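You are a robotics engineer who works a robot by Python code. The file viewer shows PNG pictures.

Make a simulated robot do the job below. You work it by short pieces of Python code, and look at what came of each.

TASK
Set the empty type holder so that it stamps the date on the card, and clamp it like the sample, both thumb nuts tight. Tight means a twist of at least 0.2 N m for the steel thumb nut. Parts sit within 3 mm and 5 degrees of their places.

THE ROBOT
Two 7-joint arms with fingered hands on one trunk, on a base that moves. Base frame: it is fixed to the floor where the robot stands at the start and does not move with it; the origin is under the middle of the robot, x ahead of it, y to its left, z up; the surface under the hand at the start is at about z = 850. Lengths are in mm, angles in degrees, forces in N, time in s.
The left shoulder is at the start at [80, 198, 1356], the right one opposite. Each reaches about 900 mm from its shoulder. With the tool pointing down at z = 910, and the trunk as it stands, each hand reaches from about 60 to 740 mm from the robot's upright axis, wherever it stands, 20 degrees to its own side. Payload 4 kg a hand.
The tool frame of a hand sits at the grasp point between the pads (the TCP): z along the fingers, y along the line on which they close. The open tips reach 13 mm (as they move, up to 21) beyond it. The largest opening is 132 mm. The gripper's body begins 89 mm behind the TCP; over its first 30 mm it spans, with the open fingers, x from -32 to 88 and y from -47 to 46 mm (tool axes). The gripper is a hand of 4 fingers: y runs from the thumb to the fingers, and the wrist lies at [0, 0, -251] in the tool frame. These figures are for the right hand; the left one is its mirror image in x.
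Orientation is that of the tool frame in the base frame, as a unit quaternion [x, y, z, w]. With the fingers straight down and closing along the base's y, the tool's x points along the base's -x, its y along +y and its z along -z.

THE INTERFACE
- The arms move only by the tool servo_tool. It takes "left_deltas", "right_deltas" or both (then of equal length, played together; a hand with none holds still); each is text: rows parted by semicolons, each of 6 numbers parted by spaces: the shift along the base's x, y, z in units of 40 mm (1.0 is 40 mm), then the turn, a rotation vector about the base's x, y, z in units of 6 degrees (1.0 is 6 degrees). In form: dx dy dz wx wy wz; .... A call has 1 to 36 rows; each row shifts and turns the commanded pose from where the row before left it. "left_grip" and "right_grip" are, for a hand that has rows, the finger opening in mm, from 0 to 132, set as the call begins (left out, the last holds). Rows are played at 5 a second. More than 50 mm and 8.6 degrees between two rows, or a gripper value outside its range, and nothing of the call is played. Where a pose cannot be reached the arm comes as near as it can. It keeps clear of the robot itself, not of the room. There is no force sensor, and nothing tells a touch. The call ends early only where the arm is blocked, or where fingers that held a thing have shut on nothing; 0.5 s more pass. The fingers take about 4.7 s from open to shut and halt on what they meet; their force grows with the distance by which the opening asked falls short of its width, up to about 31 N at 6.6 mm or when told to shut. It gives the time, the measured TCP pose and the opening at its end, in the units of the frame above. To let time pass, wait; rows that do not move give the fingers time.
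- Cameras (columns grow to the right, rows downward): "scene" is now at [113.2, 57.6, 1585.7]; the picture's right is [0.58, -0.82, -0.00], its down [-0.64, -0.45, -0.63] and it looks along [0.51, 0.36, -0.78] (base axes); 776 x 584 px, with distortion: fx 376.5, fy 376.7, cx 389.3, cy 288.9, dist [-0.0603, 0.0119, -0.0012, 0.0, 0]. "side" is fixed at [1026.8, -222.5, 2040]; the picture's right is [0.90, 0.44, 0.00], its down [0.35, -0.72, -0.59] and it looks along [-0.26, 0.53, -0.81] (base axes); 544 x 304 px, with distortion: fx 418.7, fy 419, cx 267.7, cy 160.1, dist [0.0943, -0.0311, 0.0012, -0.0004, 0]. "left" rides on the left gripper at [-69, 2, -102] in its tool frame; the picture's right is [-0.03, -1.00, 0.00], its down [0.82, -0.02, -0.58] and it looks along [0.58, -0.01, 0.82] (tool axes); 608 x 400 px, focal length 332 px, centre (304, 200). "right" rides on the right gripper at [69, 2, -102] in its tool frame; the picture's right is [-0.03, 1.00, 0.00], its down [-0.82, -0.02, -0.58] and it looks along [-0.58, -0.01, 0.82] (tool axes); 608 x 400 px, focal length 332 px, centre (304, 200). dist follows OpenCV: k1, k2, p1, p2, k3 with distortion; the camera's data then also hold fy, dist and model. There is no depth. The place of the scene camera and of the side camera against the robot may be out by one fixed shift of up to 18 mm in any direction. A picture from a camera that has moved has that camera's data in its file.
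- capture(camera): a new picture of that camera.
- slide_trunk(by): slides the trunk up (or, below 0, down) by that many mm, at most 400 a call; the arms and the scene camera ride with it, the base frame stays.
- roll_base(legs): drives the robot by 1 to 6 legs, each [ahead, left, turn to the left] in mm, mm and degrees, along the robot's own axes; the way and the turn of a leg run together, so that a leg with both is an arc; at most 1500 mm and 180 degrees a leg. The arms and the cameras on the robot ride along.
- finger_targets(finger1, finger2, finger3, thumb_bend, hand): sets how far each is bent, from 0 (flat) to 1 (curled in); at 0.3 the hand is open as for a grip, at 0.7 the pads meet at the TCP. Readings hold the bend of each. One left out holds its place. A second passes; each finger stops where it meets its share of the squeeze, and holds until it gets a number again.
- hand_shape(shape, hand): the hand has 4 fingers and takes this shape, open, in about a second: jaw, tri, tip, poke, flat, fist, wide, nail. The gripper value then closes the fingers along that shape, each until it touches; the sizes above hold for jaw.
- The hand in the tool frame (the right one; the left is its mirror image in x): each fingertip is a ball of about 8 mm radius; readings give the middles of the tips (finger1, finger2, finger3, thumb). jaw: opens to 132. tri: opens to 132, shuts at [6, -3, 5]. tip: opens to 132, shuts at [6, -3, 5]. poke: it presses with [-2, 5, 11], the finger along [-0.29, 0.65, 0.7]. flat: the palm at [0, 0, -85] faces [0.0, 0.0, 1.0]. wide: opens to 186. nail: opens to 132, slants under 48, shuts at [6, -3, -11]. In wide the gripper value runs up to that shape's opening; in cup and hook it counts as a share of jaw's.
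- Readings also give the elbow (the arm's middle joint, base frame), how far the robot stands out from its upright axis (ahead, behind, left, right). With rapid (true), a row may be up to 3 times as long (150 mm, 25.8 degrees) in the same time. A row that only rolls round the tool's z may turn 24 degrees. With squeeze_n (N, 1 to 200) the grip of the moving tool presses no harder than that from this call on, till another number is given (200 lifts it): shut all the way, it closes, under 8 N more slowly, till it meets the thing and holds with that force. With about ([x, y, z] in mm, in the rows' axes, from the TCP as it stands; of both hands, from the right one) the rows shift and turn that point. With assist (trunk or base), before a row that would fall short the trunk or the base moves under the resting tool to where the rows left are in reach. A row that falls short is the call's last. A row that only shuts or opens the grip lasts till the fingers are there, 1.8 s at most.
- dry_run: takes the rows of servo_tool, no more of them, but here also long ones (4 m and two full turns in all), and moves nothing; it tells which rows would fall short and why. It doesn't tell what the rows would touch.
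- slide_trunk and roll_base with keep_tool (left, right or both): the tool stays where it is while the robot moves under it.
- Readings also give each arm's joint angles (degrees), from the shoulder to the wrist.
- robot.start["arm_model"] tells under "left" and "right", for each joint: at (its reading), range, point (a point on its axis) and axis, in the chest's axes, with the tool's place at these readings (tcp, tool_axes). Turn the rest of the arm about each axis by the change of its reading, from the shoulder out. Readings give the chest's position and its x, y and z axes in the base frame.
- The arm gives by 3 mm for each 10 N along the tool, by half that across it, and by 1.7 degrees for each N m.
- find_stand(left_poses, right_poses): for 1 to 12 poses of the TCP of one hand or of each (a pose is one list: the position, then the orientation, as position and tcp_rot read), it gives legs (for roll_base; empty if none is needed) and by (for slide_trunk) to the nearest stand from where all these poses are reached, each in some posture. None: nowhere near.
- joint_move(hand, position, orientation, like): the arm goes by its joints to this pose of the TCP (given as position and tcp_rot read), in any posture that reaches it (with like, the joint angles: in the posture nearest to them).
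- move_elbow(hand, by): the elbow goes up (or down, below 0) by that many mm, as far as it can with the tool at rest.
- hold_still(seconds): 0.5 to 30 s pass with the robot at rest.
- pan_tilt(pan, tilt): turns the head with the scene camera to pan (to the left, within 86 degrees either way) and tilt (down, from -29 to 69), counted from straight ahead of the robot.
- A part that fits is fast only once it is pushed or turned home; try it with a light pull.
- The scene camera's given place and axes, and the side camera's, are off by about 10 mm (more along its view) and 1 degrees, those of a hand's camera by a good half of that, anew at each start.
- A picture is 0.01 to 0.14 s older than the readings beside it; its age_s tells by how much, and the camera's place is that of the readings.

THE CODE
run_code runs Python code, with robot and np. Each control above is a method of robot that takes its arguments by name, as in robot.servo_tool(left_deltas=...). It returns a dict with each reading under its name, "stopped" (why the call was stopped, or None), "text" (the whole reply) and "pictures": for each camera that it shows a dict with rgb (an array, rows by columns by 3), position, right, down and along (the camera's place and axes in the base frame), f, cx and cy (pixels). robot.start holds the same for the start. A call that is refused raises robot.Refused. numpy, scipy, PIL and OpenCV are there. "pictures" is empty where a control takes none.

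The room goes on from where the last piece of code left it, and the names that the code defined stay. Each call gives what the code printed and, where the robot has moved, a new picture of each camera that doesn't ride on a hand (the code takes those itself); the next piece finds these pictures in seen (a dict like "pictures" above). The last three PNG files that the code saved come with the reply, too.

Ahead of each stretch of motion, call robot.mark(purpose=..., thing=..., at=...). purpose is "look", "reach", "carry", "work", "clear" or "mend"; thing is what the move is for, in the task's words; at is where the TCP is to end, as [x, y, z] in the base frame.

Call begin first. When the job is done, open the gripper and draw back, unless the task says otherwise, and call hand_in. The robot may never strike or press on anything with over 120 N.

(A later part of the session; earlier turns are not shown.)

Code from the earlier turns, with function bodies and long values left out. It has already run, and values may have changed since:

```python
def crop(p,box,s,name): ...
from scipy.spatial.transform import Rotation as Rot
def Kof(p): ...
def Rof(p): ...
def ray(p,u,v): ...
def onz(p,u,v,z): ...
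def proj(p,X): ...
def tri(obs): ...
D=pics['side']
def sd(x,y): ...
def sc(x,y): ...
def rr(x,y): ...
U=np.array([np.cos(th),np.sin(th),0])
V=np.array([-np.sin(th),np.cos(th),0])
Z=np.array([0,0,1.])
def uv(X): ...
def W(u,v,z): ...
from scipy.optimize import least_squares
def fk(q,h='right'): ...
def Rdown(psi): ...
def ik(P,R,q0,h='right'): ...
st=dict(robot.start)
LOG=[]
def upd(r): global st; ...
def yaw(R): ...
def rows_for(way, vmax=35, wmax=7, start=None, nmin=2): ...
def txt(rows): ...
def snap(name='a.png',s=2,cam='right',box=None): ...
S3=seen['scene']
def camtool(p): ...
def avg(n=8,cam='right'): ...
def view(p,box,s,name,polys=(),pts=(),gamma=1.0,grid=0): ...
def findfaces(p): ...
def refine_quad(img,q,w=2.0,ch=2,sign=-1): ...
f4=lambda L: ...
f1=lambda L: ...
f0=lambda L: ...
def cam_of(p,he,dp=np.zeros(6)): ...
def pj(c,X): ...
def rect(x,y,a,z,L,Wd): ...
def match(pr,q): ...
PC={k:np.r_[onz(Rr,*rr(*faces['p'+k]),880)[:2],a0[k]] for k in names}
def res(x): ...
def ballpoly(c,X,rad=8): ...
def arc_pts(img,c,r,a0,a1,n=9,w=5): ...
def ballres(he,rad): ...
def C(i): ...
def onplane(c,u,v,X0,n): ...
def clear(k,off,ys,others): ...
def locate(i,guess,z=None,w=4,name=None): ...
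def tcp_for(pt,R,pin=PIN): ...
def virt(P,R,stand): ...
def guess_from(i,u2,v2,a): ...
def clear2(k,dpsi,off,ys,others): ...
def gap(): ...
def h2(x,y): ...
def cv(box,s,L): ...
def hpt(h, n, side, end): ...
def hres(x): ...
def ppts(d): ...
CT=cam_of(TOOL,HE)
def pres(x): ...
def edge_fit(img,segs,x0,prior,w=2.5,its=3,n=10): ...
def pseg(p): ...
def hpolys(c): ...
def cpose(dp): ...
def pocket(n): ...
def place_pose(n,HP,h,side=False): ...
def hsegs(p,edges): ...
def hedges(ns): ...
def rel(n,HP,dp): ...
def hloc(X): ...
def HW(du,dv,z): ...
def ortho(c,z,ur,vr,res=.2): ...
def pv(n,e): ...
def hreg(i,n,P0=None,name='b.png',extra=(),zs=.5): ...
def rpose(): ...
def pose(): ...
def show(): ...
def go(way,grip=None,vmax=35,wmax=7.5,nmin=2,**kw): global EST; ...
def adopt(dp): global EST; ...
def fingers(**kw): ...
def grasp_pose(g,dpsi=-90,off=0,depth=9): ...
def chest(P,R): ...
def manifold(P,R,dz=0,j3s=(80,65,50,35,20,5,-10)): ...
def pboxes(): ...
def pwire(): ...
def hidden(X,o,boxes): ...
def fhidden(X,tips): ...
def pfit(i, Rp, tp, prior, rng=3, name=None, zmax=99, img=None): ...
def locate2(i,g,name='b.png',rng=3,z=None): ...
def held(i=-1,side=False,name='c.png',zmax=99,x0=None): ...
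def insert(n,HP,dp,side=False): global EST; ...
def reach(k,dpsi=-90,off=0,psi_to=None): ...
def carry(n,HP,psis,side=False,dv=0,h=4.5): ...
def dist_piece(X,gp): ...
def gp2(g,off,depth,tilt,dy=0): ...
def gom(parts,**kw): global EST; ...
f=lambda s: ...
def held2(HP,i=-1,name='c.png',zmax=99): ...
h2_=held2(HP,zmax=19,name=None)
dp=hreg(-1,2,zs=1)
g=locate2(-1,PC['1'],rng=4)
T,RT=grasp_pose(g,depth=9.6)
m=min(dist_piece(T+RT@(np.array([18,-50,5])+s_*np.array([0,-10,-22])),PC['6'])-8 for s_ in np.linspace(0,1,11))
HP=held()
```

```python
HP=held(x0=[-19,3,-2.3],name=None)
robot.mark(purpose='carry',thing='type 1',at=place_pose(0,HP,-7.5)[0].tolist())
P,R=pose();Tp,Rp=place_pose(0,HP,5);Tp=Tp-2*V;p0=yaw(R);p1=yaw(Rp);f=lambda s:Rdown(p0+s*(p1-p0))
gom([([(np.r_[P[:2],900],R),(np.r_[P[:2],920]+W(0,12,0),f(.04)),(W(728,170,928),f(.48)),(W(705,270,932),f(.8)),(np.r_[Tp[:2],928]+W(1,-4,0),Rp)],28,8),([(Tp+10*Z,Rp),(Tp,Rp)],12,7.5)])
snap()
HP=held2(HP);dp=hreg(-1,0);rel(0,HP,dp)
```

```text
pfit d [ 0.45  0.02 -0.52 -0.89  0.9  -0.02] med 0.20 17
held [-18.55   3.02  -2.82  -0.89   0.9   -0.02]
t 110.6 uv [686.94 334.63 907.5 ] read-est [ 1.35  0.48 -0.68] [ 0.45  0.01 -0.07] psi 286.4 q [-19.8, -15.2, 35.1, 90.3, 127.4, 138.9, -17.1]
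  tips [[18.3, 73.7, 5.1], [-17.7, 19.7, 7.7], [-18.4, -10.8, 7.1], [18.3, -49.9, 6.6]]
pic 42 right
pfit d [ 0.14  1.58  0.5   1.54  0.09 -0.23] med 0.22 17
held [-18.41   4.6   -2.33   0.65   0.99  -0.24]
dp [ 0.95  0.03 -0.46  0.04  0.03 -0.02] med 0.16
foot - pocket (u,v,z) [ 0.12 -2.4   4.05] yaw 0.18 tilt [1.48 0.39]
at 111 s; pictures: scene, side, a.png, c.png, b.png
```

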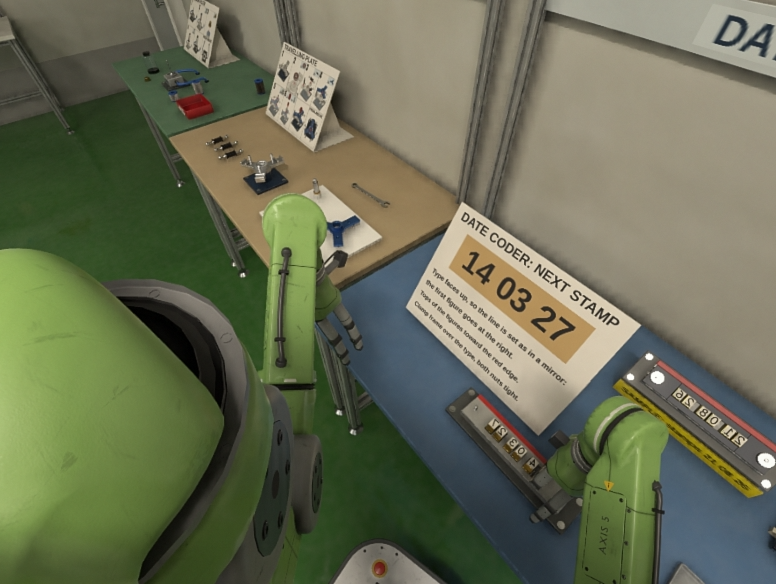

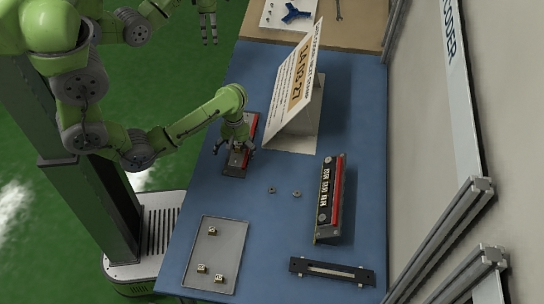

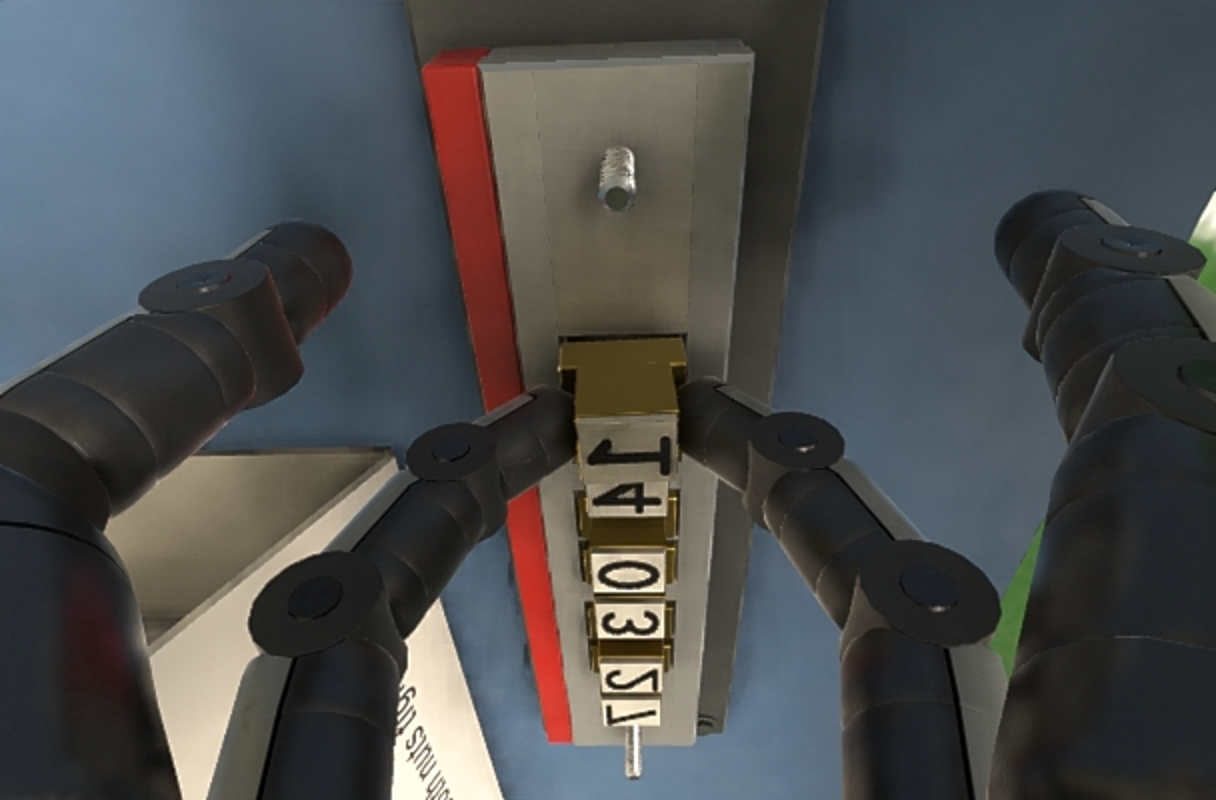

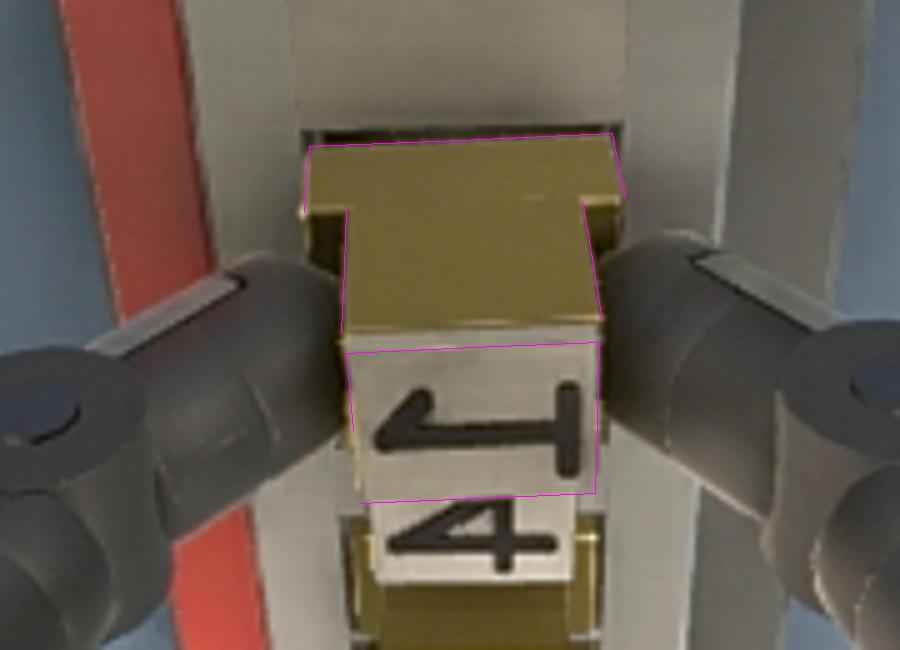

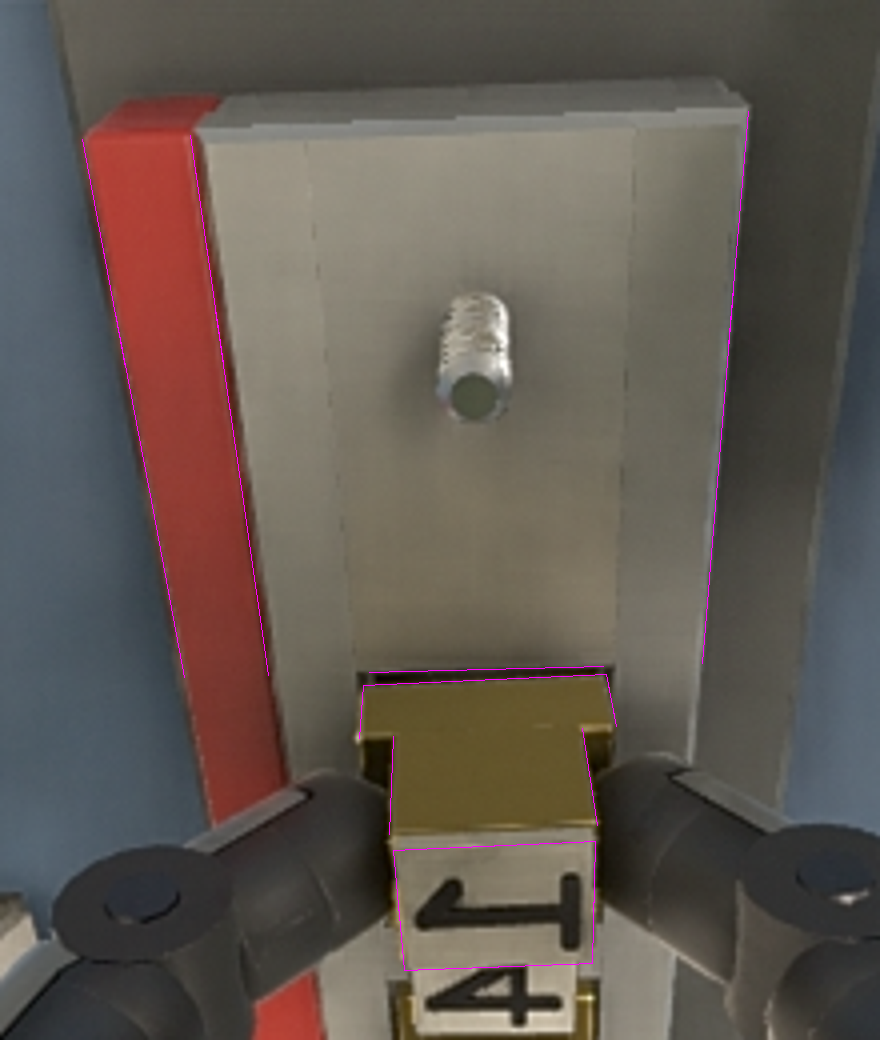

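```python
insert(0,HP,dp)
snap();h2_=held2(HP,zmax=19,name=None);dp=hreg(-1,0,zs=1);rel(0,h2_,dp)
X,e=tri([(C(42),*cv((190,0),4,[(474,396)])[0]),(C(31),*cv((120,60),4,[(99,627)])[0])]);print('stud R top',hloc(X),e)
print('dia',np.linalg.norm(onz(C(42),*cv((190,0),4,[(437,385)])[0],894)-onz(C(42),*cv((190,0),4,[(513,383)])[0],894)))
X,e=tri([(C(42),*h2(633,776)),(C(15),*h2(601,543)),(C(18),*h2(622,602))]);print('stud L top',hloc(X),e)
X,e=tri([(C(24),*h2(554,789)),(C(34),*h2(752,787)),(C(0),*h2(936,458))]);print('near hole',uv(X),e)
print('far hole',uv(onz(C(0),*h2(946,627),X[2])),[uv(onz(C(0),*h2(*q),X[2])) for q in [(902,447),(923,639)]],[uv(onz(C(34),*h2(*q),X[2])) for q in [(700,770),(806,767)]])
view(LOG[0],(430,200,510,330),8,'c.png',gamma=.6)
```

```text
t 112.3 uv [687.93 335.9  895.6 ] read-est [ 0.91 -0.37 -0.55] [ 0.56  0.11 -0.44] psi 285.8 q [-19.3, -13.2, 33.1, 88.3, 129.5, 137.6, -15.7]
  tips [[18.3, 73.7, 5.1], [-17.7, 19.7, 7.7], [-18.4, -10.8, 7.1], [18.3, -49.9, 6.6]]
pic 43 right
pfit d [ 0.82  0.01 -0.67 -0.26 -1.22 -0.69] med 0.22 12
held [-17.59   4.61  -3.     0.4   -0.24  -0.92]
dp [-0.11  0.26 -0.1   0.07  0.04 -0.34] med 0.17
foot - pocket (u,v,z) [-0.07  0.12 -6.81] yaw 0.33 tilt [-0.63  1.18]
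stud R top [   0.05 -104.6   895.95] [0.06, 0.06]
dia 6.419329311853515
stud L top [  0.31 109.33 893.24] [0.79, 0.27, 0.88]
near hole [928.06 -11.87 866.51] [0.36, 0.17, 0.36]
far hole [1136.2   -12.12  866.51] [array([909.46, -34.69, 866.51]), array([1148.12,  -32.54,  866.51])] [array([911.23, -33.9 , 866.51]), array([912.08,   9.43, 866.51])]
at 112 s; pictures: scene, side, a.png, b.png, c.png
```

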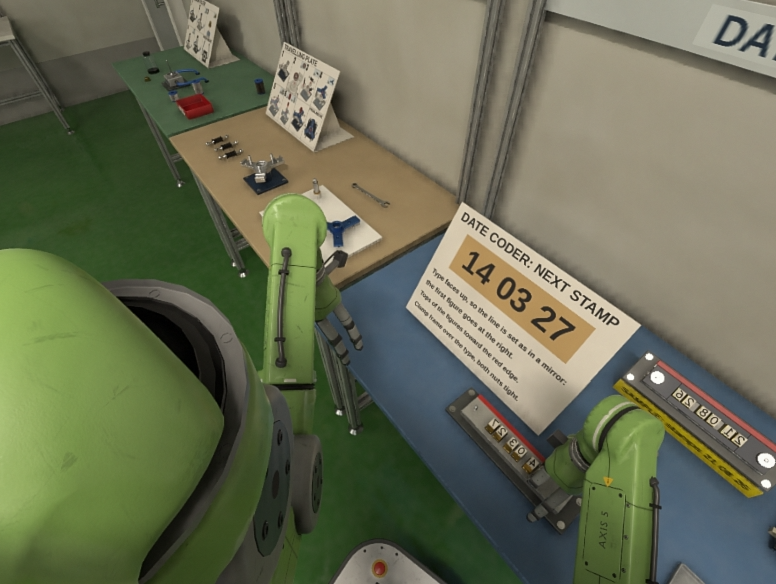

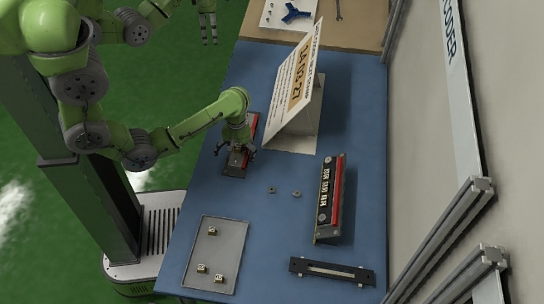

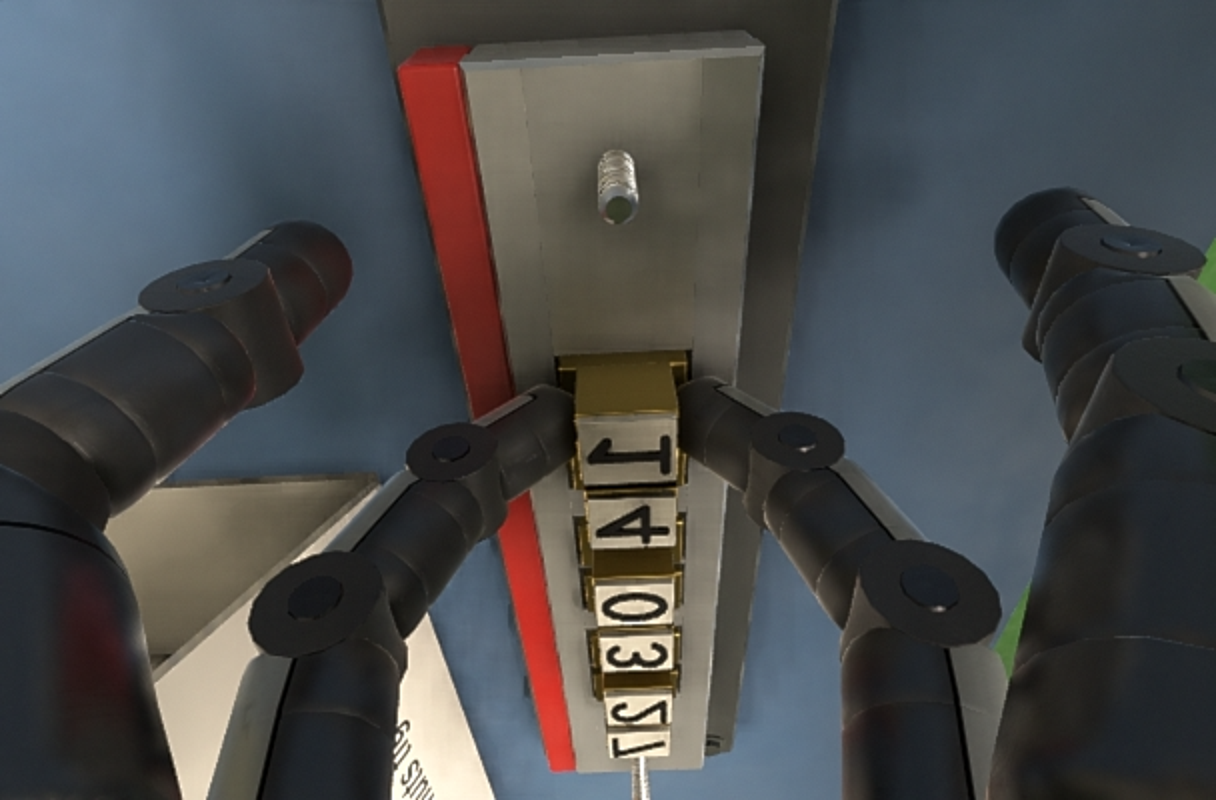

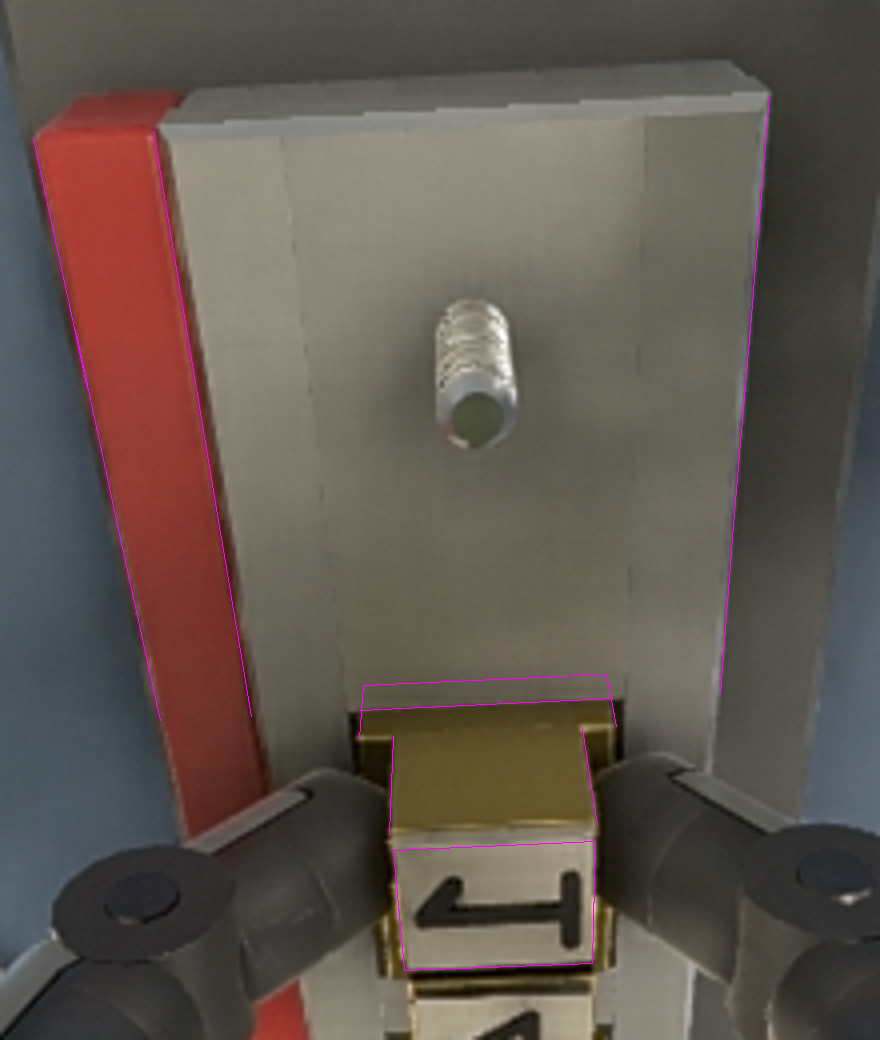

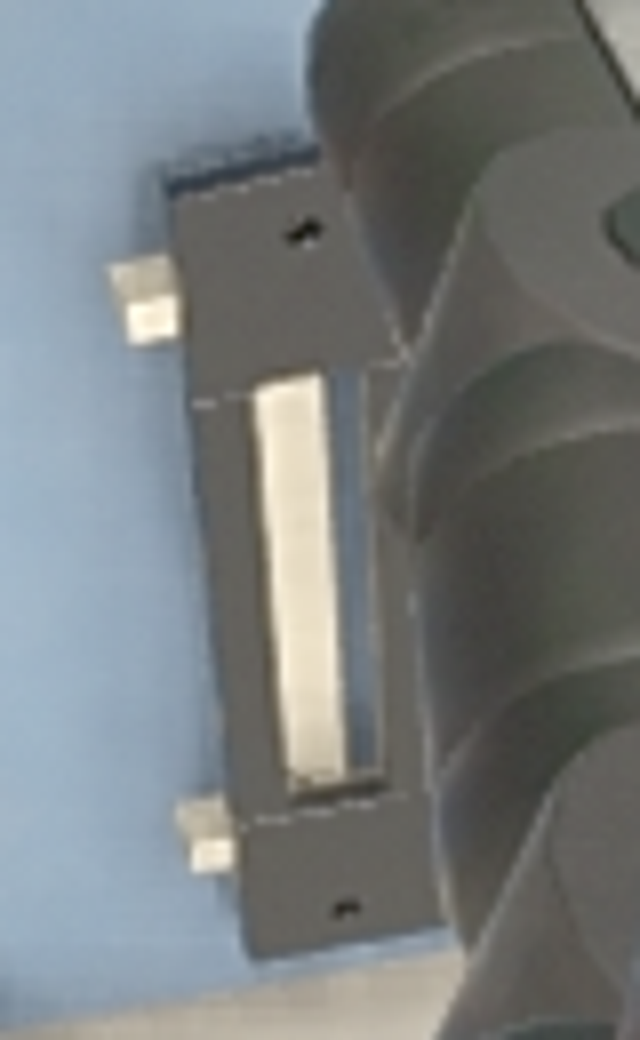

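```python
adopt(dp)
S5=robot.capture(camera='scene')['pictures']['scene']
print('label right foot',uv(onz(C(24),*h2(739,779),850)))
# correct the fixed and head cameras with points known from the hand camera
def fixcam(p,obs,pr=(12,12,12,1,1,1)):
    def mk(x):
        R=Rot.from_rotvec(np.radians(x[3:])).as_matrix()@Rof(p);return {**p,'position':np.array(p['position'])+x[:3],'right':R[:,0],'down':R[:,1],'along':R[:,2]}
    s=least_squares(lambda x:np.r_[((proj(mk(x),[o[0] for o in obs])-np.array([o[1] for o in obs]))/.5).ravel(),x/np.array(pr)],np.zeros(6));print(s.x,np.abs(s.fun[:-6]).max()*.5);return mk(s.x)
hN,hF,nA=W(928,-12,866.5),W(1137,-12,866.5),W(818.5,228.5,860)
k3a=lambda x,y:cv((370,290),6,[(x,y)])[0];k3b=lambda x,y:cv((520,240),6,[(x,y)])[0]
S3c=fixcam(S3,[(hN,k3b(989,988)),(hF,k3b(1165,606)),(nA,k3b(190,756)),(HW(-24,-120.4,877.7),k3a(706,630)),(HW(-24,120.4,877.7),k3a(175,203)),(HW(33.5,-120.4,877.7),k3a(803,520)),(HW(33.5,120.4,877.7),k3a(279,116))])
Dc=fixcam(D,[(hN,sd(747,1044)),(hF,sd(1188,1120)),(nA,sd(610,595)),(HW(-24,-120.4,877.7),sd(348,448)),(HW(-24,120.4,877.7),sd(433,132)),(W(674.5,15,880.5),sd(252,893)),(W(666,-72,880.5),sd(188,1063))],(20,20,20,1,1,1))
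for n,a,b in [('nutB',(301,611),(762,618)),('plate BR',(1000,535),(1027,873)),('plate FR',(866,717),(875,890)),('red R back',(927,497),(1003,812)),('sample nut R',(838,541),(912,762)),('label FR bottom',(799,783),(866,935))]:
    X,e=tri([(S3c,*k3b(*a)),(Dc,*sd(*b))]);print(n,uv(X),e)
print('wall',uv(onz(Dc,*sd(1300,1000),850)),'post',uv(onz(C(0),*h2(838,650),850)))
for du,dv in [(95,-30),(80,-40)]:
    print(du,dv);manifold(W(1032-du,-12-dv,869),Rdown(196),j3s=(30,10));manifold(W(682-du,308-dv,905),Rdown(286),j3s=(30,10))
```

```text
label right foot [974.65  65.04 850.  ]
[-3.46 21.93  1.58  0.1  -0.25  0.12] 1.4281709140365138
[ 2.36  7.33 -5.53 -0.31 -0.34 -0.15] 0.5811919188431318
nutB [903.32 232.24 858.75] [0.71, 0.71]
plate BR [1046.18   64.65  936.11] [1.27, 1.27]
plate FR [978.19  64.18 893.88] [0.85, 0.85]
red R back [1032.51   90.93  945.26] [0.09, 0.09]
sample nut R [987.01 108.17 948.64] [0.06, 0.06]
label FR bottom [978.35  62.13 846.48] [0.72, 0.72]
wall [1192.64   65.49  850.  ] post [1167.29 -106.51  850.  ]
95 -30
   [ 27.  30.  30.  22. 150.  98.  49.] elbow z 1199 err 0.0
   [ 27.  35.  10.  43. 146. 107.  45.] elbow z 1167 err 0.0
   [-33. -23.  30. 105. 122. 145.  -8.] elbow z 1079 err 0.0
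   [-33. -12.  10. 117. 116. 153. -14.] elbow z 1062 err 0.0
80 -40
   [ 26.  39.  30.   6. 154.  89.  54.] elbow z 1237 err 0.0
   [ 26.  66.  10. -19. 162.  66.  63.] elbow z 1320 err 0.0
   [-32. -20.  30. 102. 122. 145.  -9.] elbow z 1079 err 0.0
   [-32.  -9.  10. 114. 116. 152. -15.] elbow z 1063 err 0.0
at 112 s; pictures: none, as the robot has not moved
```

```python
P,R=pose()
robot.mark(purpose='clear',thing='type 1',at=(P+40*Z).tolist())
upd(robot.hand_shape(shape='jaw',hand='right'));show()
snap('c.png')
go([(P+20*Z,R),(np.r_[P[:2],938]-15*V,Rdown(280))],vmax=20)
robot.mark(purpose='reach',thing='clamp frame',at=W(1032,-12,868).tolist())
r=upd(robot.roll_base(legs=[[91,-63,0]]));print(r['text'][-300:]);EST=rpose();show()
snap('b.png')
RF=Rdown(196.1)
go([(W(880,70,936),Rdown(225)),(W(930,-8,932),Rdown(203)),(W(955,-12,928),RF)],grip=58,vmax=32)
snap()
```

```text
t 113.2 uv [688.15 335.94 895.8 ] read-est [ 1.16 -0.61 -0.26] [ 0.5   0.06 -0.1 ] psi 285.8 q [-19.3, -13.2, 33.1, 88.3, 129.6, 137.6, -15.7]
  tips [[18.3, 73.7, 5.1], [-18.3, 72.9, 6.0], [-17.6, -72.2, 6.1], [18.0, -75.0, 5.7]]
pic 44 right
t 114.6 uv [686.87 322.47 937.  ] read-est [-0.13  0.92 -1.  ] [0.32 0.03 0.07] psi 280.1 q [-18.5, -17.9, 43.0, 88.7, 118.4, 150.0, -20.9]
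  tips [[18.3, 73.7, 5.1], [-18.4, 73.7, 7.0], [-17.8, -73.6, 5.5], [18.2, -74.2, 5.0]]
, 266.5, 1099.2]
trunk travel left (down, up): [-805.0, 35.0]
robot x, y, heading: [287.0, 341.2, 32.5]
stands out: [499.0, 275.0, 479.0, 285.0]
chest position: [294.5, 348.8, 1395.2]
chest axes: [[0.843, 0.5379, -0.0039], [-0.5379, 0.843, 0.0009], [0.0038, 0.0014, 1.0]]
head pan, tilt: [35.1, 50.9]
t 116.4 uv [794.89 287.44 936.3 ] read-est [0. 0. 0.] [0. 0. 0.] psi 280.1 q [-18.5, -17.9, 43.0, 88.7, 118.4, 150.0, -20.9]
  tips [[18.3, 73.7, 5.1], [-18.4, 73.7, 7.0], [-17.8, -73.6, 5.5], [18.2, -74.2, 5.0]]
pic 45 right
t 119.6 uv [952.4  -12.82 931.1 ] read-est [-2.6  -0.82  3.1 ] [-0.34 -0.05 -0.  ] psi 196.1 q [29.0, 10.8, 23.3, 75.8, 124.4, 141.8, 21.9]
  tips [[18.0, 36.0, 4.5], [-17.7, 35.8, 5.0], [-18.2, -36.7, 4.0], [18.2, -35.7, 5.7]]
pic 46 right
at 120 s; pictures: scene, side, c.png, b.png, a.png
```

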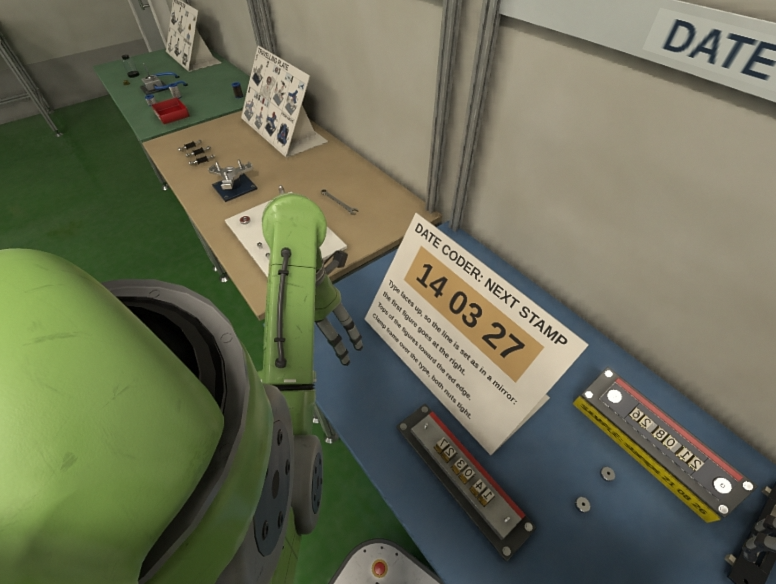

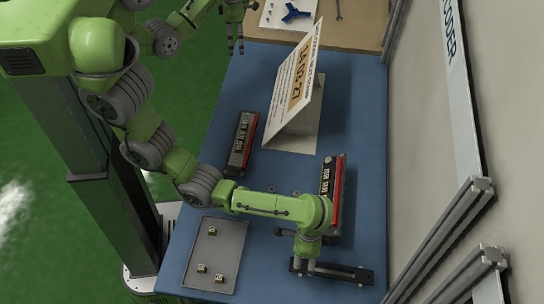

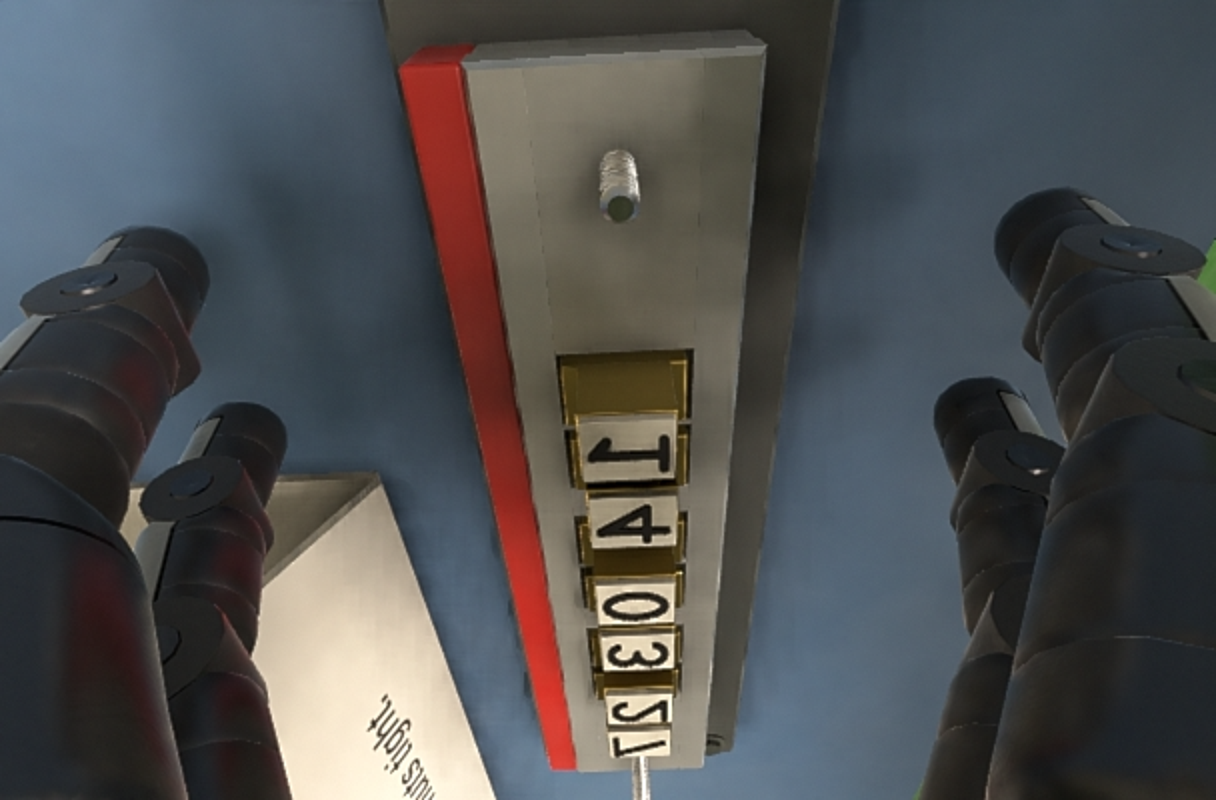

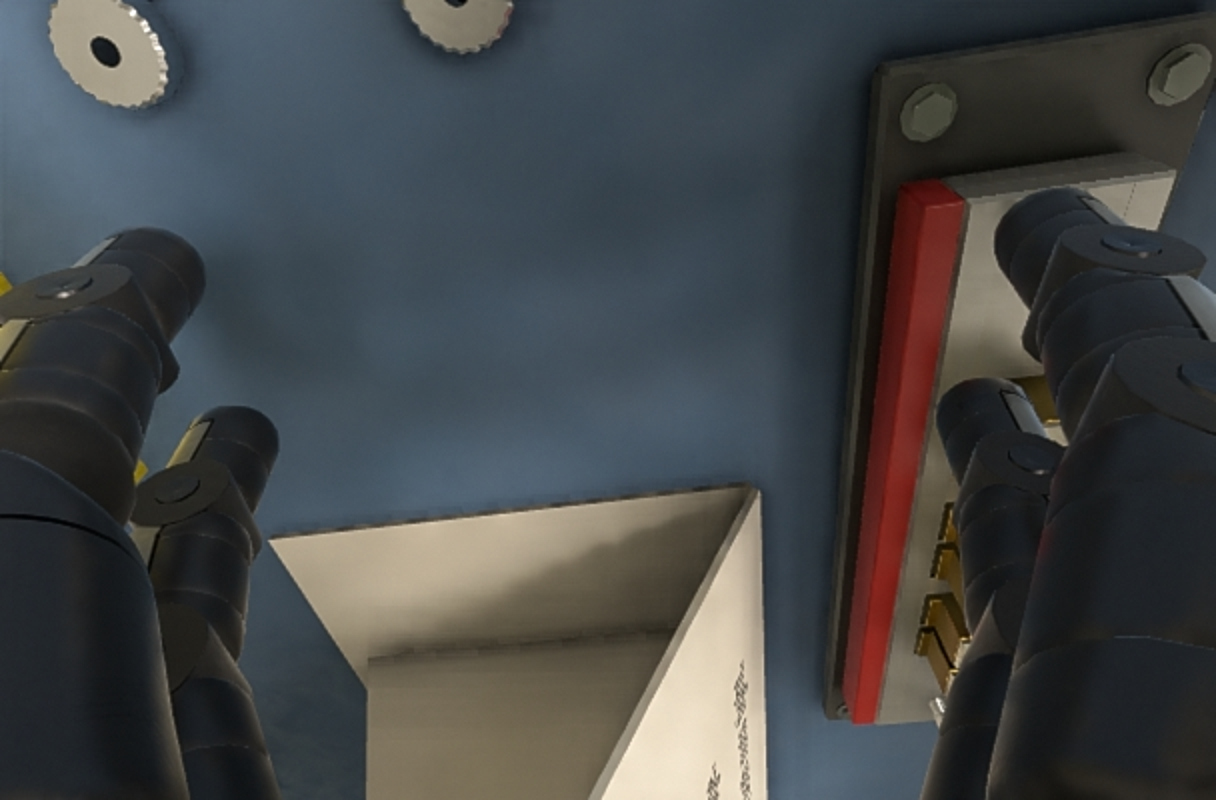

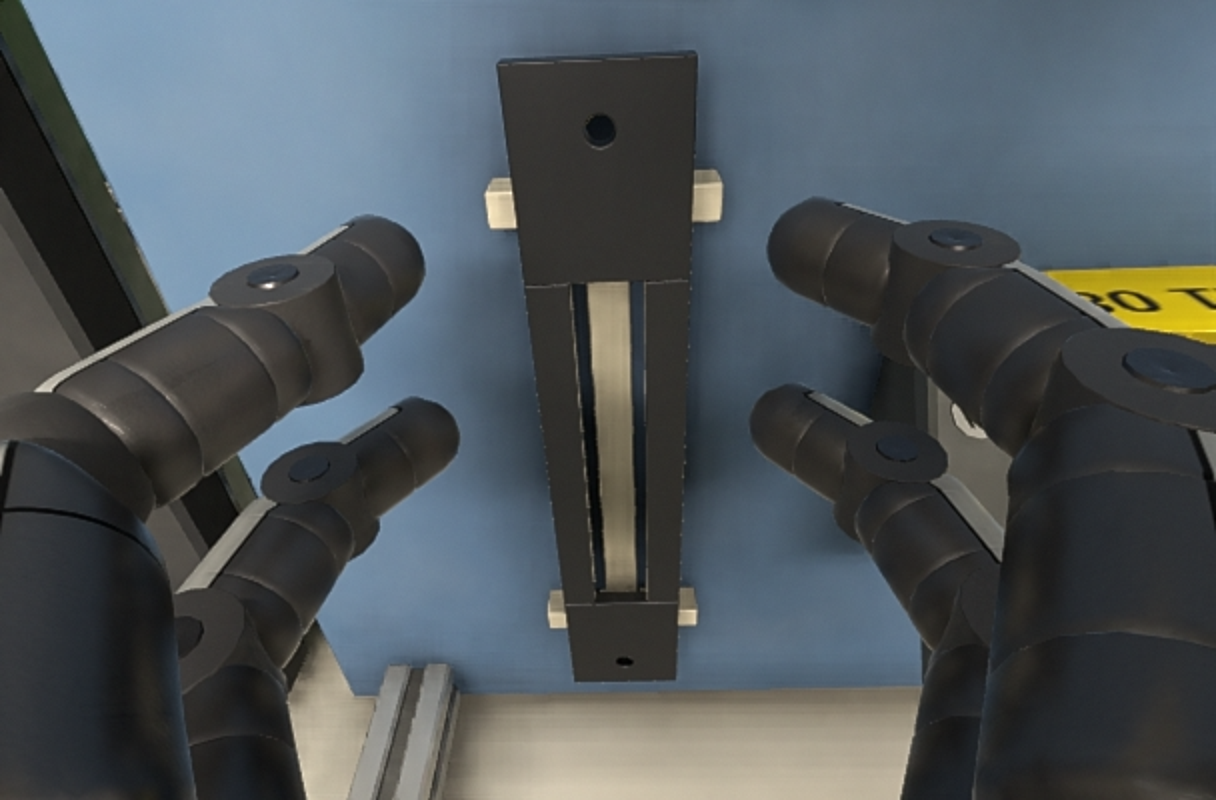

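```python
EST=rpose();LOG[46]['P'],LOG[46]['R']=pose();LOG[46]['rgb']=avg(6)
view(LOG[46],(230,15,380,165),7,'a.png',gamma=.55);view(LOG[46],(260,270,365,350),10,'b.png',gamma=.55)
S6=robot.capture(camera='scene')['pictures']['scene'];S6['rgb']=avg(6,'scene')
view(S6,(390,360,770,570),4,'c.png',gamma=.8)
```

```text
at 120 s; pictures: a.png, b.png, c.png
```

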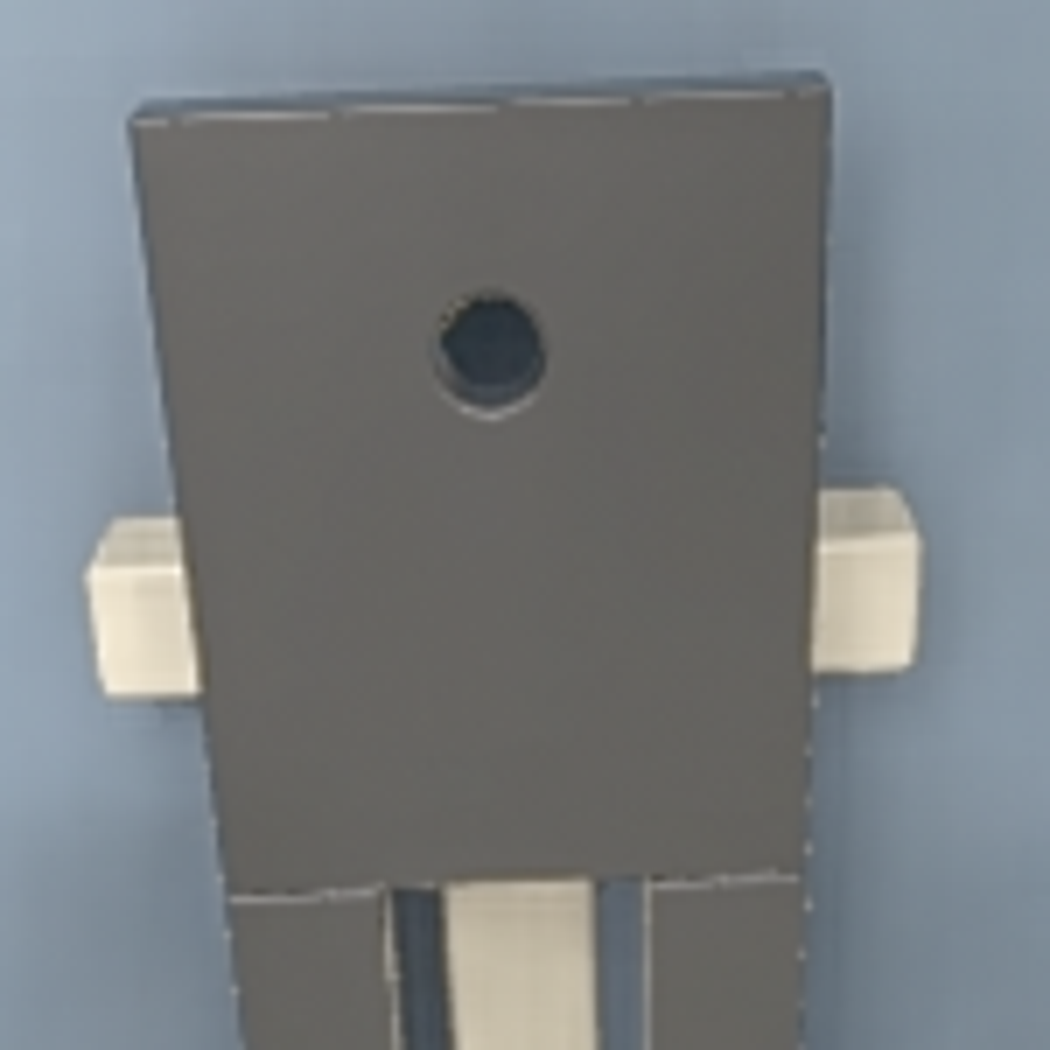

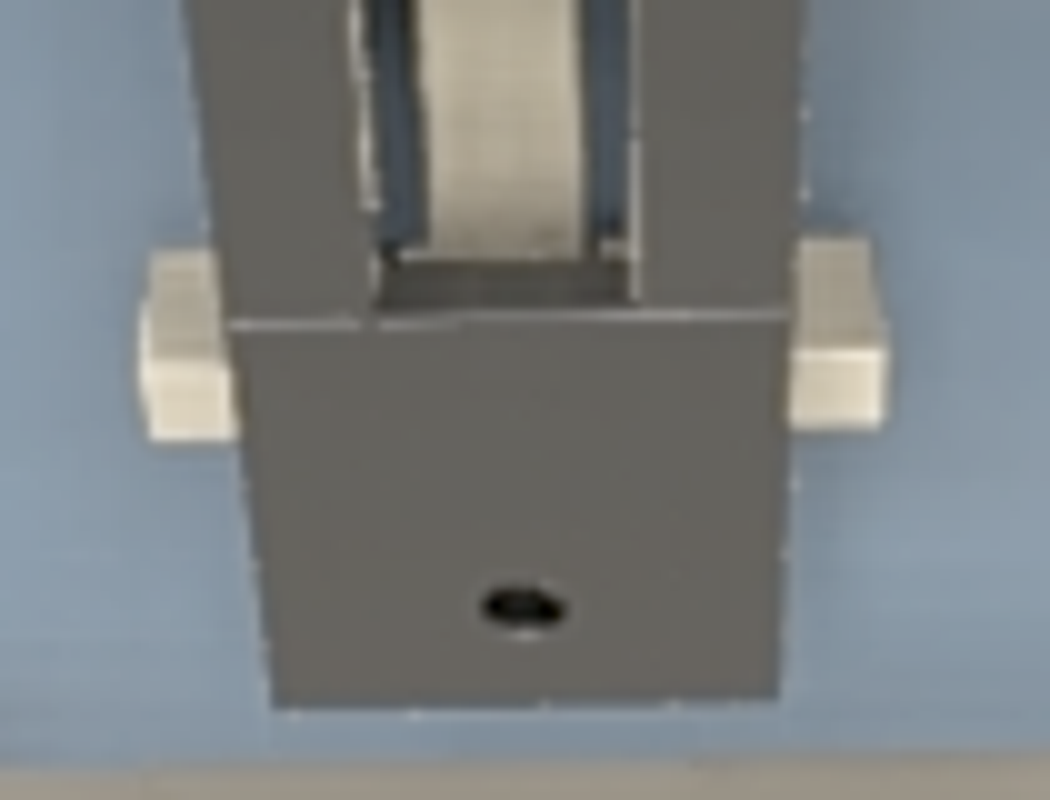

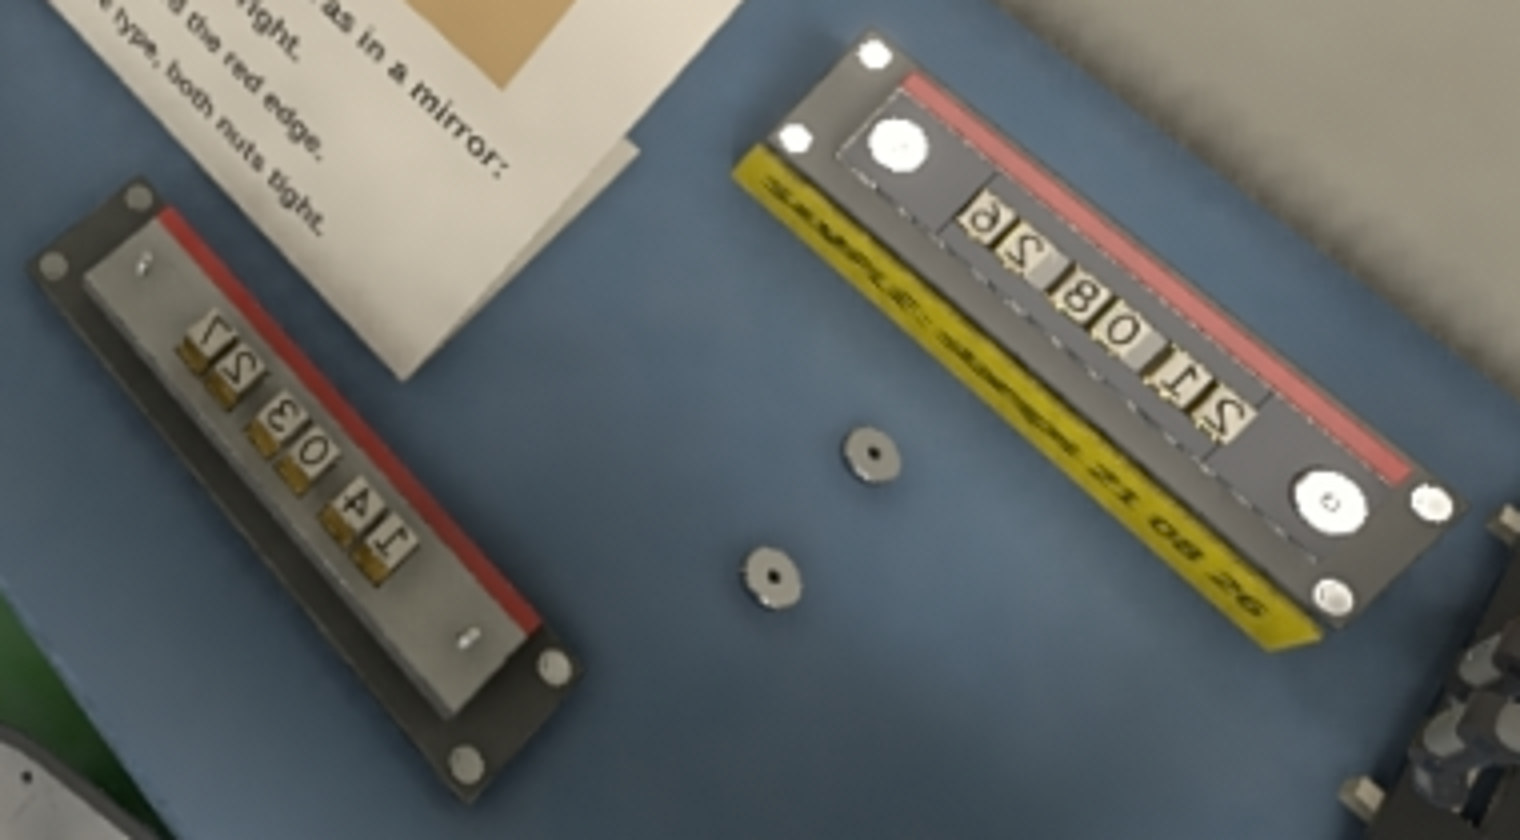

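```python
oa=cv((230,15),7,[(130,123),(832,92),(491,355),(388,890),(648,881),(229,899),(803,877)]);ob=cv((260,270),10,[(374,318),(637,313),(385,263),(630,258),(228,325),(791,314),(273,709),(779,700),(523,610)])
def fpts(d):
    L,Wd,WL,WW,Tk=d;h=104.7
    return np.array([[L/2,-Wd/2,0],[L/2,Wd/2,0],[h,0,0],[WL/2,-WW/2,0],[WL/2,WW/2,0],[WL/2,-Wd/2,0],[WL/2,Wd/2,0],[-WL/2,-WW/2,0],[-WL/2,WW/2,0],[-WL/2,-WW/2,Tk],[-WL/2,WW/2,Tk],[-WL/2,-Wd/2,0],[-WL/2,Wd/2,0],[-L/2,-Wd/2,0],[-L/2,Wd/2,0],[-h,0,0]])
o=np.vstack([oa,ob])
s=least_squares(lambda x:np.r_[((pj(CT,Rot.from_rotvec(np.radians(x[3:6])).apply(fpts(x[6:]))+x[:3])-o)/.4).ravel(),x[3:5]/.5],[-78,0,63,0,0,0,240,44,136,21,5]);print(s.x,np.sqrt((s.fun**2).mean())*.4)
FD=s.x[6:].copy();P,R=pose();FC=P+R@s.x[:3];FR=R@Rot.from_rotvec(np.radians(s.x[3:6])).as_matrix();print(uv(FC),yaw(FR),np.degrees(FR[:2,2]))
c=C(46);print('hole dia',np.linalg.norm(onz(c,*cv((230,15),7,[(434,355)])[0],FC[2])-onz(c,*cv((230,15),7,[(548,352)])[0],FC[2])))
A=onz(c,*cv((230,15),7,[(112,520)])[0],850);print('post foot',uv(A),'top',uv(onplane(c,*cv((230,15),7,[(87,568)])[0],A,U)))
A=onz(c,*cv((260,270),10,[(150,252)])[0],850);print('post foot',uv(A),'top',uv(onplane(c,*cv((260,270),10,[(146,360)])[0],A,U)))
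print('nuts',uv(onz(C(45),*h2(106,52),860)),uv(onz(C(45),*h2(457,-8),860)))
```

```text
[-79.86   0.97  60.91  -0.21   0.34  -0.07 238.4   43.03 133.29  19.44   5.3 ] 0.22268697182439176
[1032.2   -12.21  870.12] 196.16436865709477 [-0.33 -0.23]
hole dia 7.456854047416826
post foot [943.55 -42.5  850.  ] top [943.55 -42.69 861.17]
post foot [1114.95  -42.32  850.  ] top [1114.95  -41.84  860.75]
nuts [903.99 232.92 860.  ] [819.39 232.99 860.  ]
at 120 s; pictures: none, as the robot has not moved
```

```python
RF=Rdown(yaw(FR))
go([(np.r_[FC[:2],905]-12*U,RF),(np.r_[FC[:2],893],RF)],vmax=25)
p=snap();p['rgb']=avg(4);print(st['chest position'])
P,R=pose();view(p,(170,0,440,400),3,'b.png',gamma=.55,pts=pj(C(-1),FC+fpts(FD)@FR.T))
```

```text
t 121.0 uv [1032.25  -12.76  891.5 ] read-est [ 0.04 -0.55 -1.5 ] [0.08 0.24 0.16] psi 196.3 q [27.3, 32.8, 7.1, 55.9, 140.2, 118.3, 39.0]
  tips [[18.3, 36.6, 4.4], [-17.7, 35.8, 5.0], [-18.2, -36.7, 4.0], [18.2, -35.7, 5.7]]
pic 47 right
[292.2, 348.0, 1396.1]
at 121 s; pictures: scene, side, a.png, b.png
```

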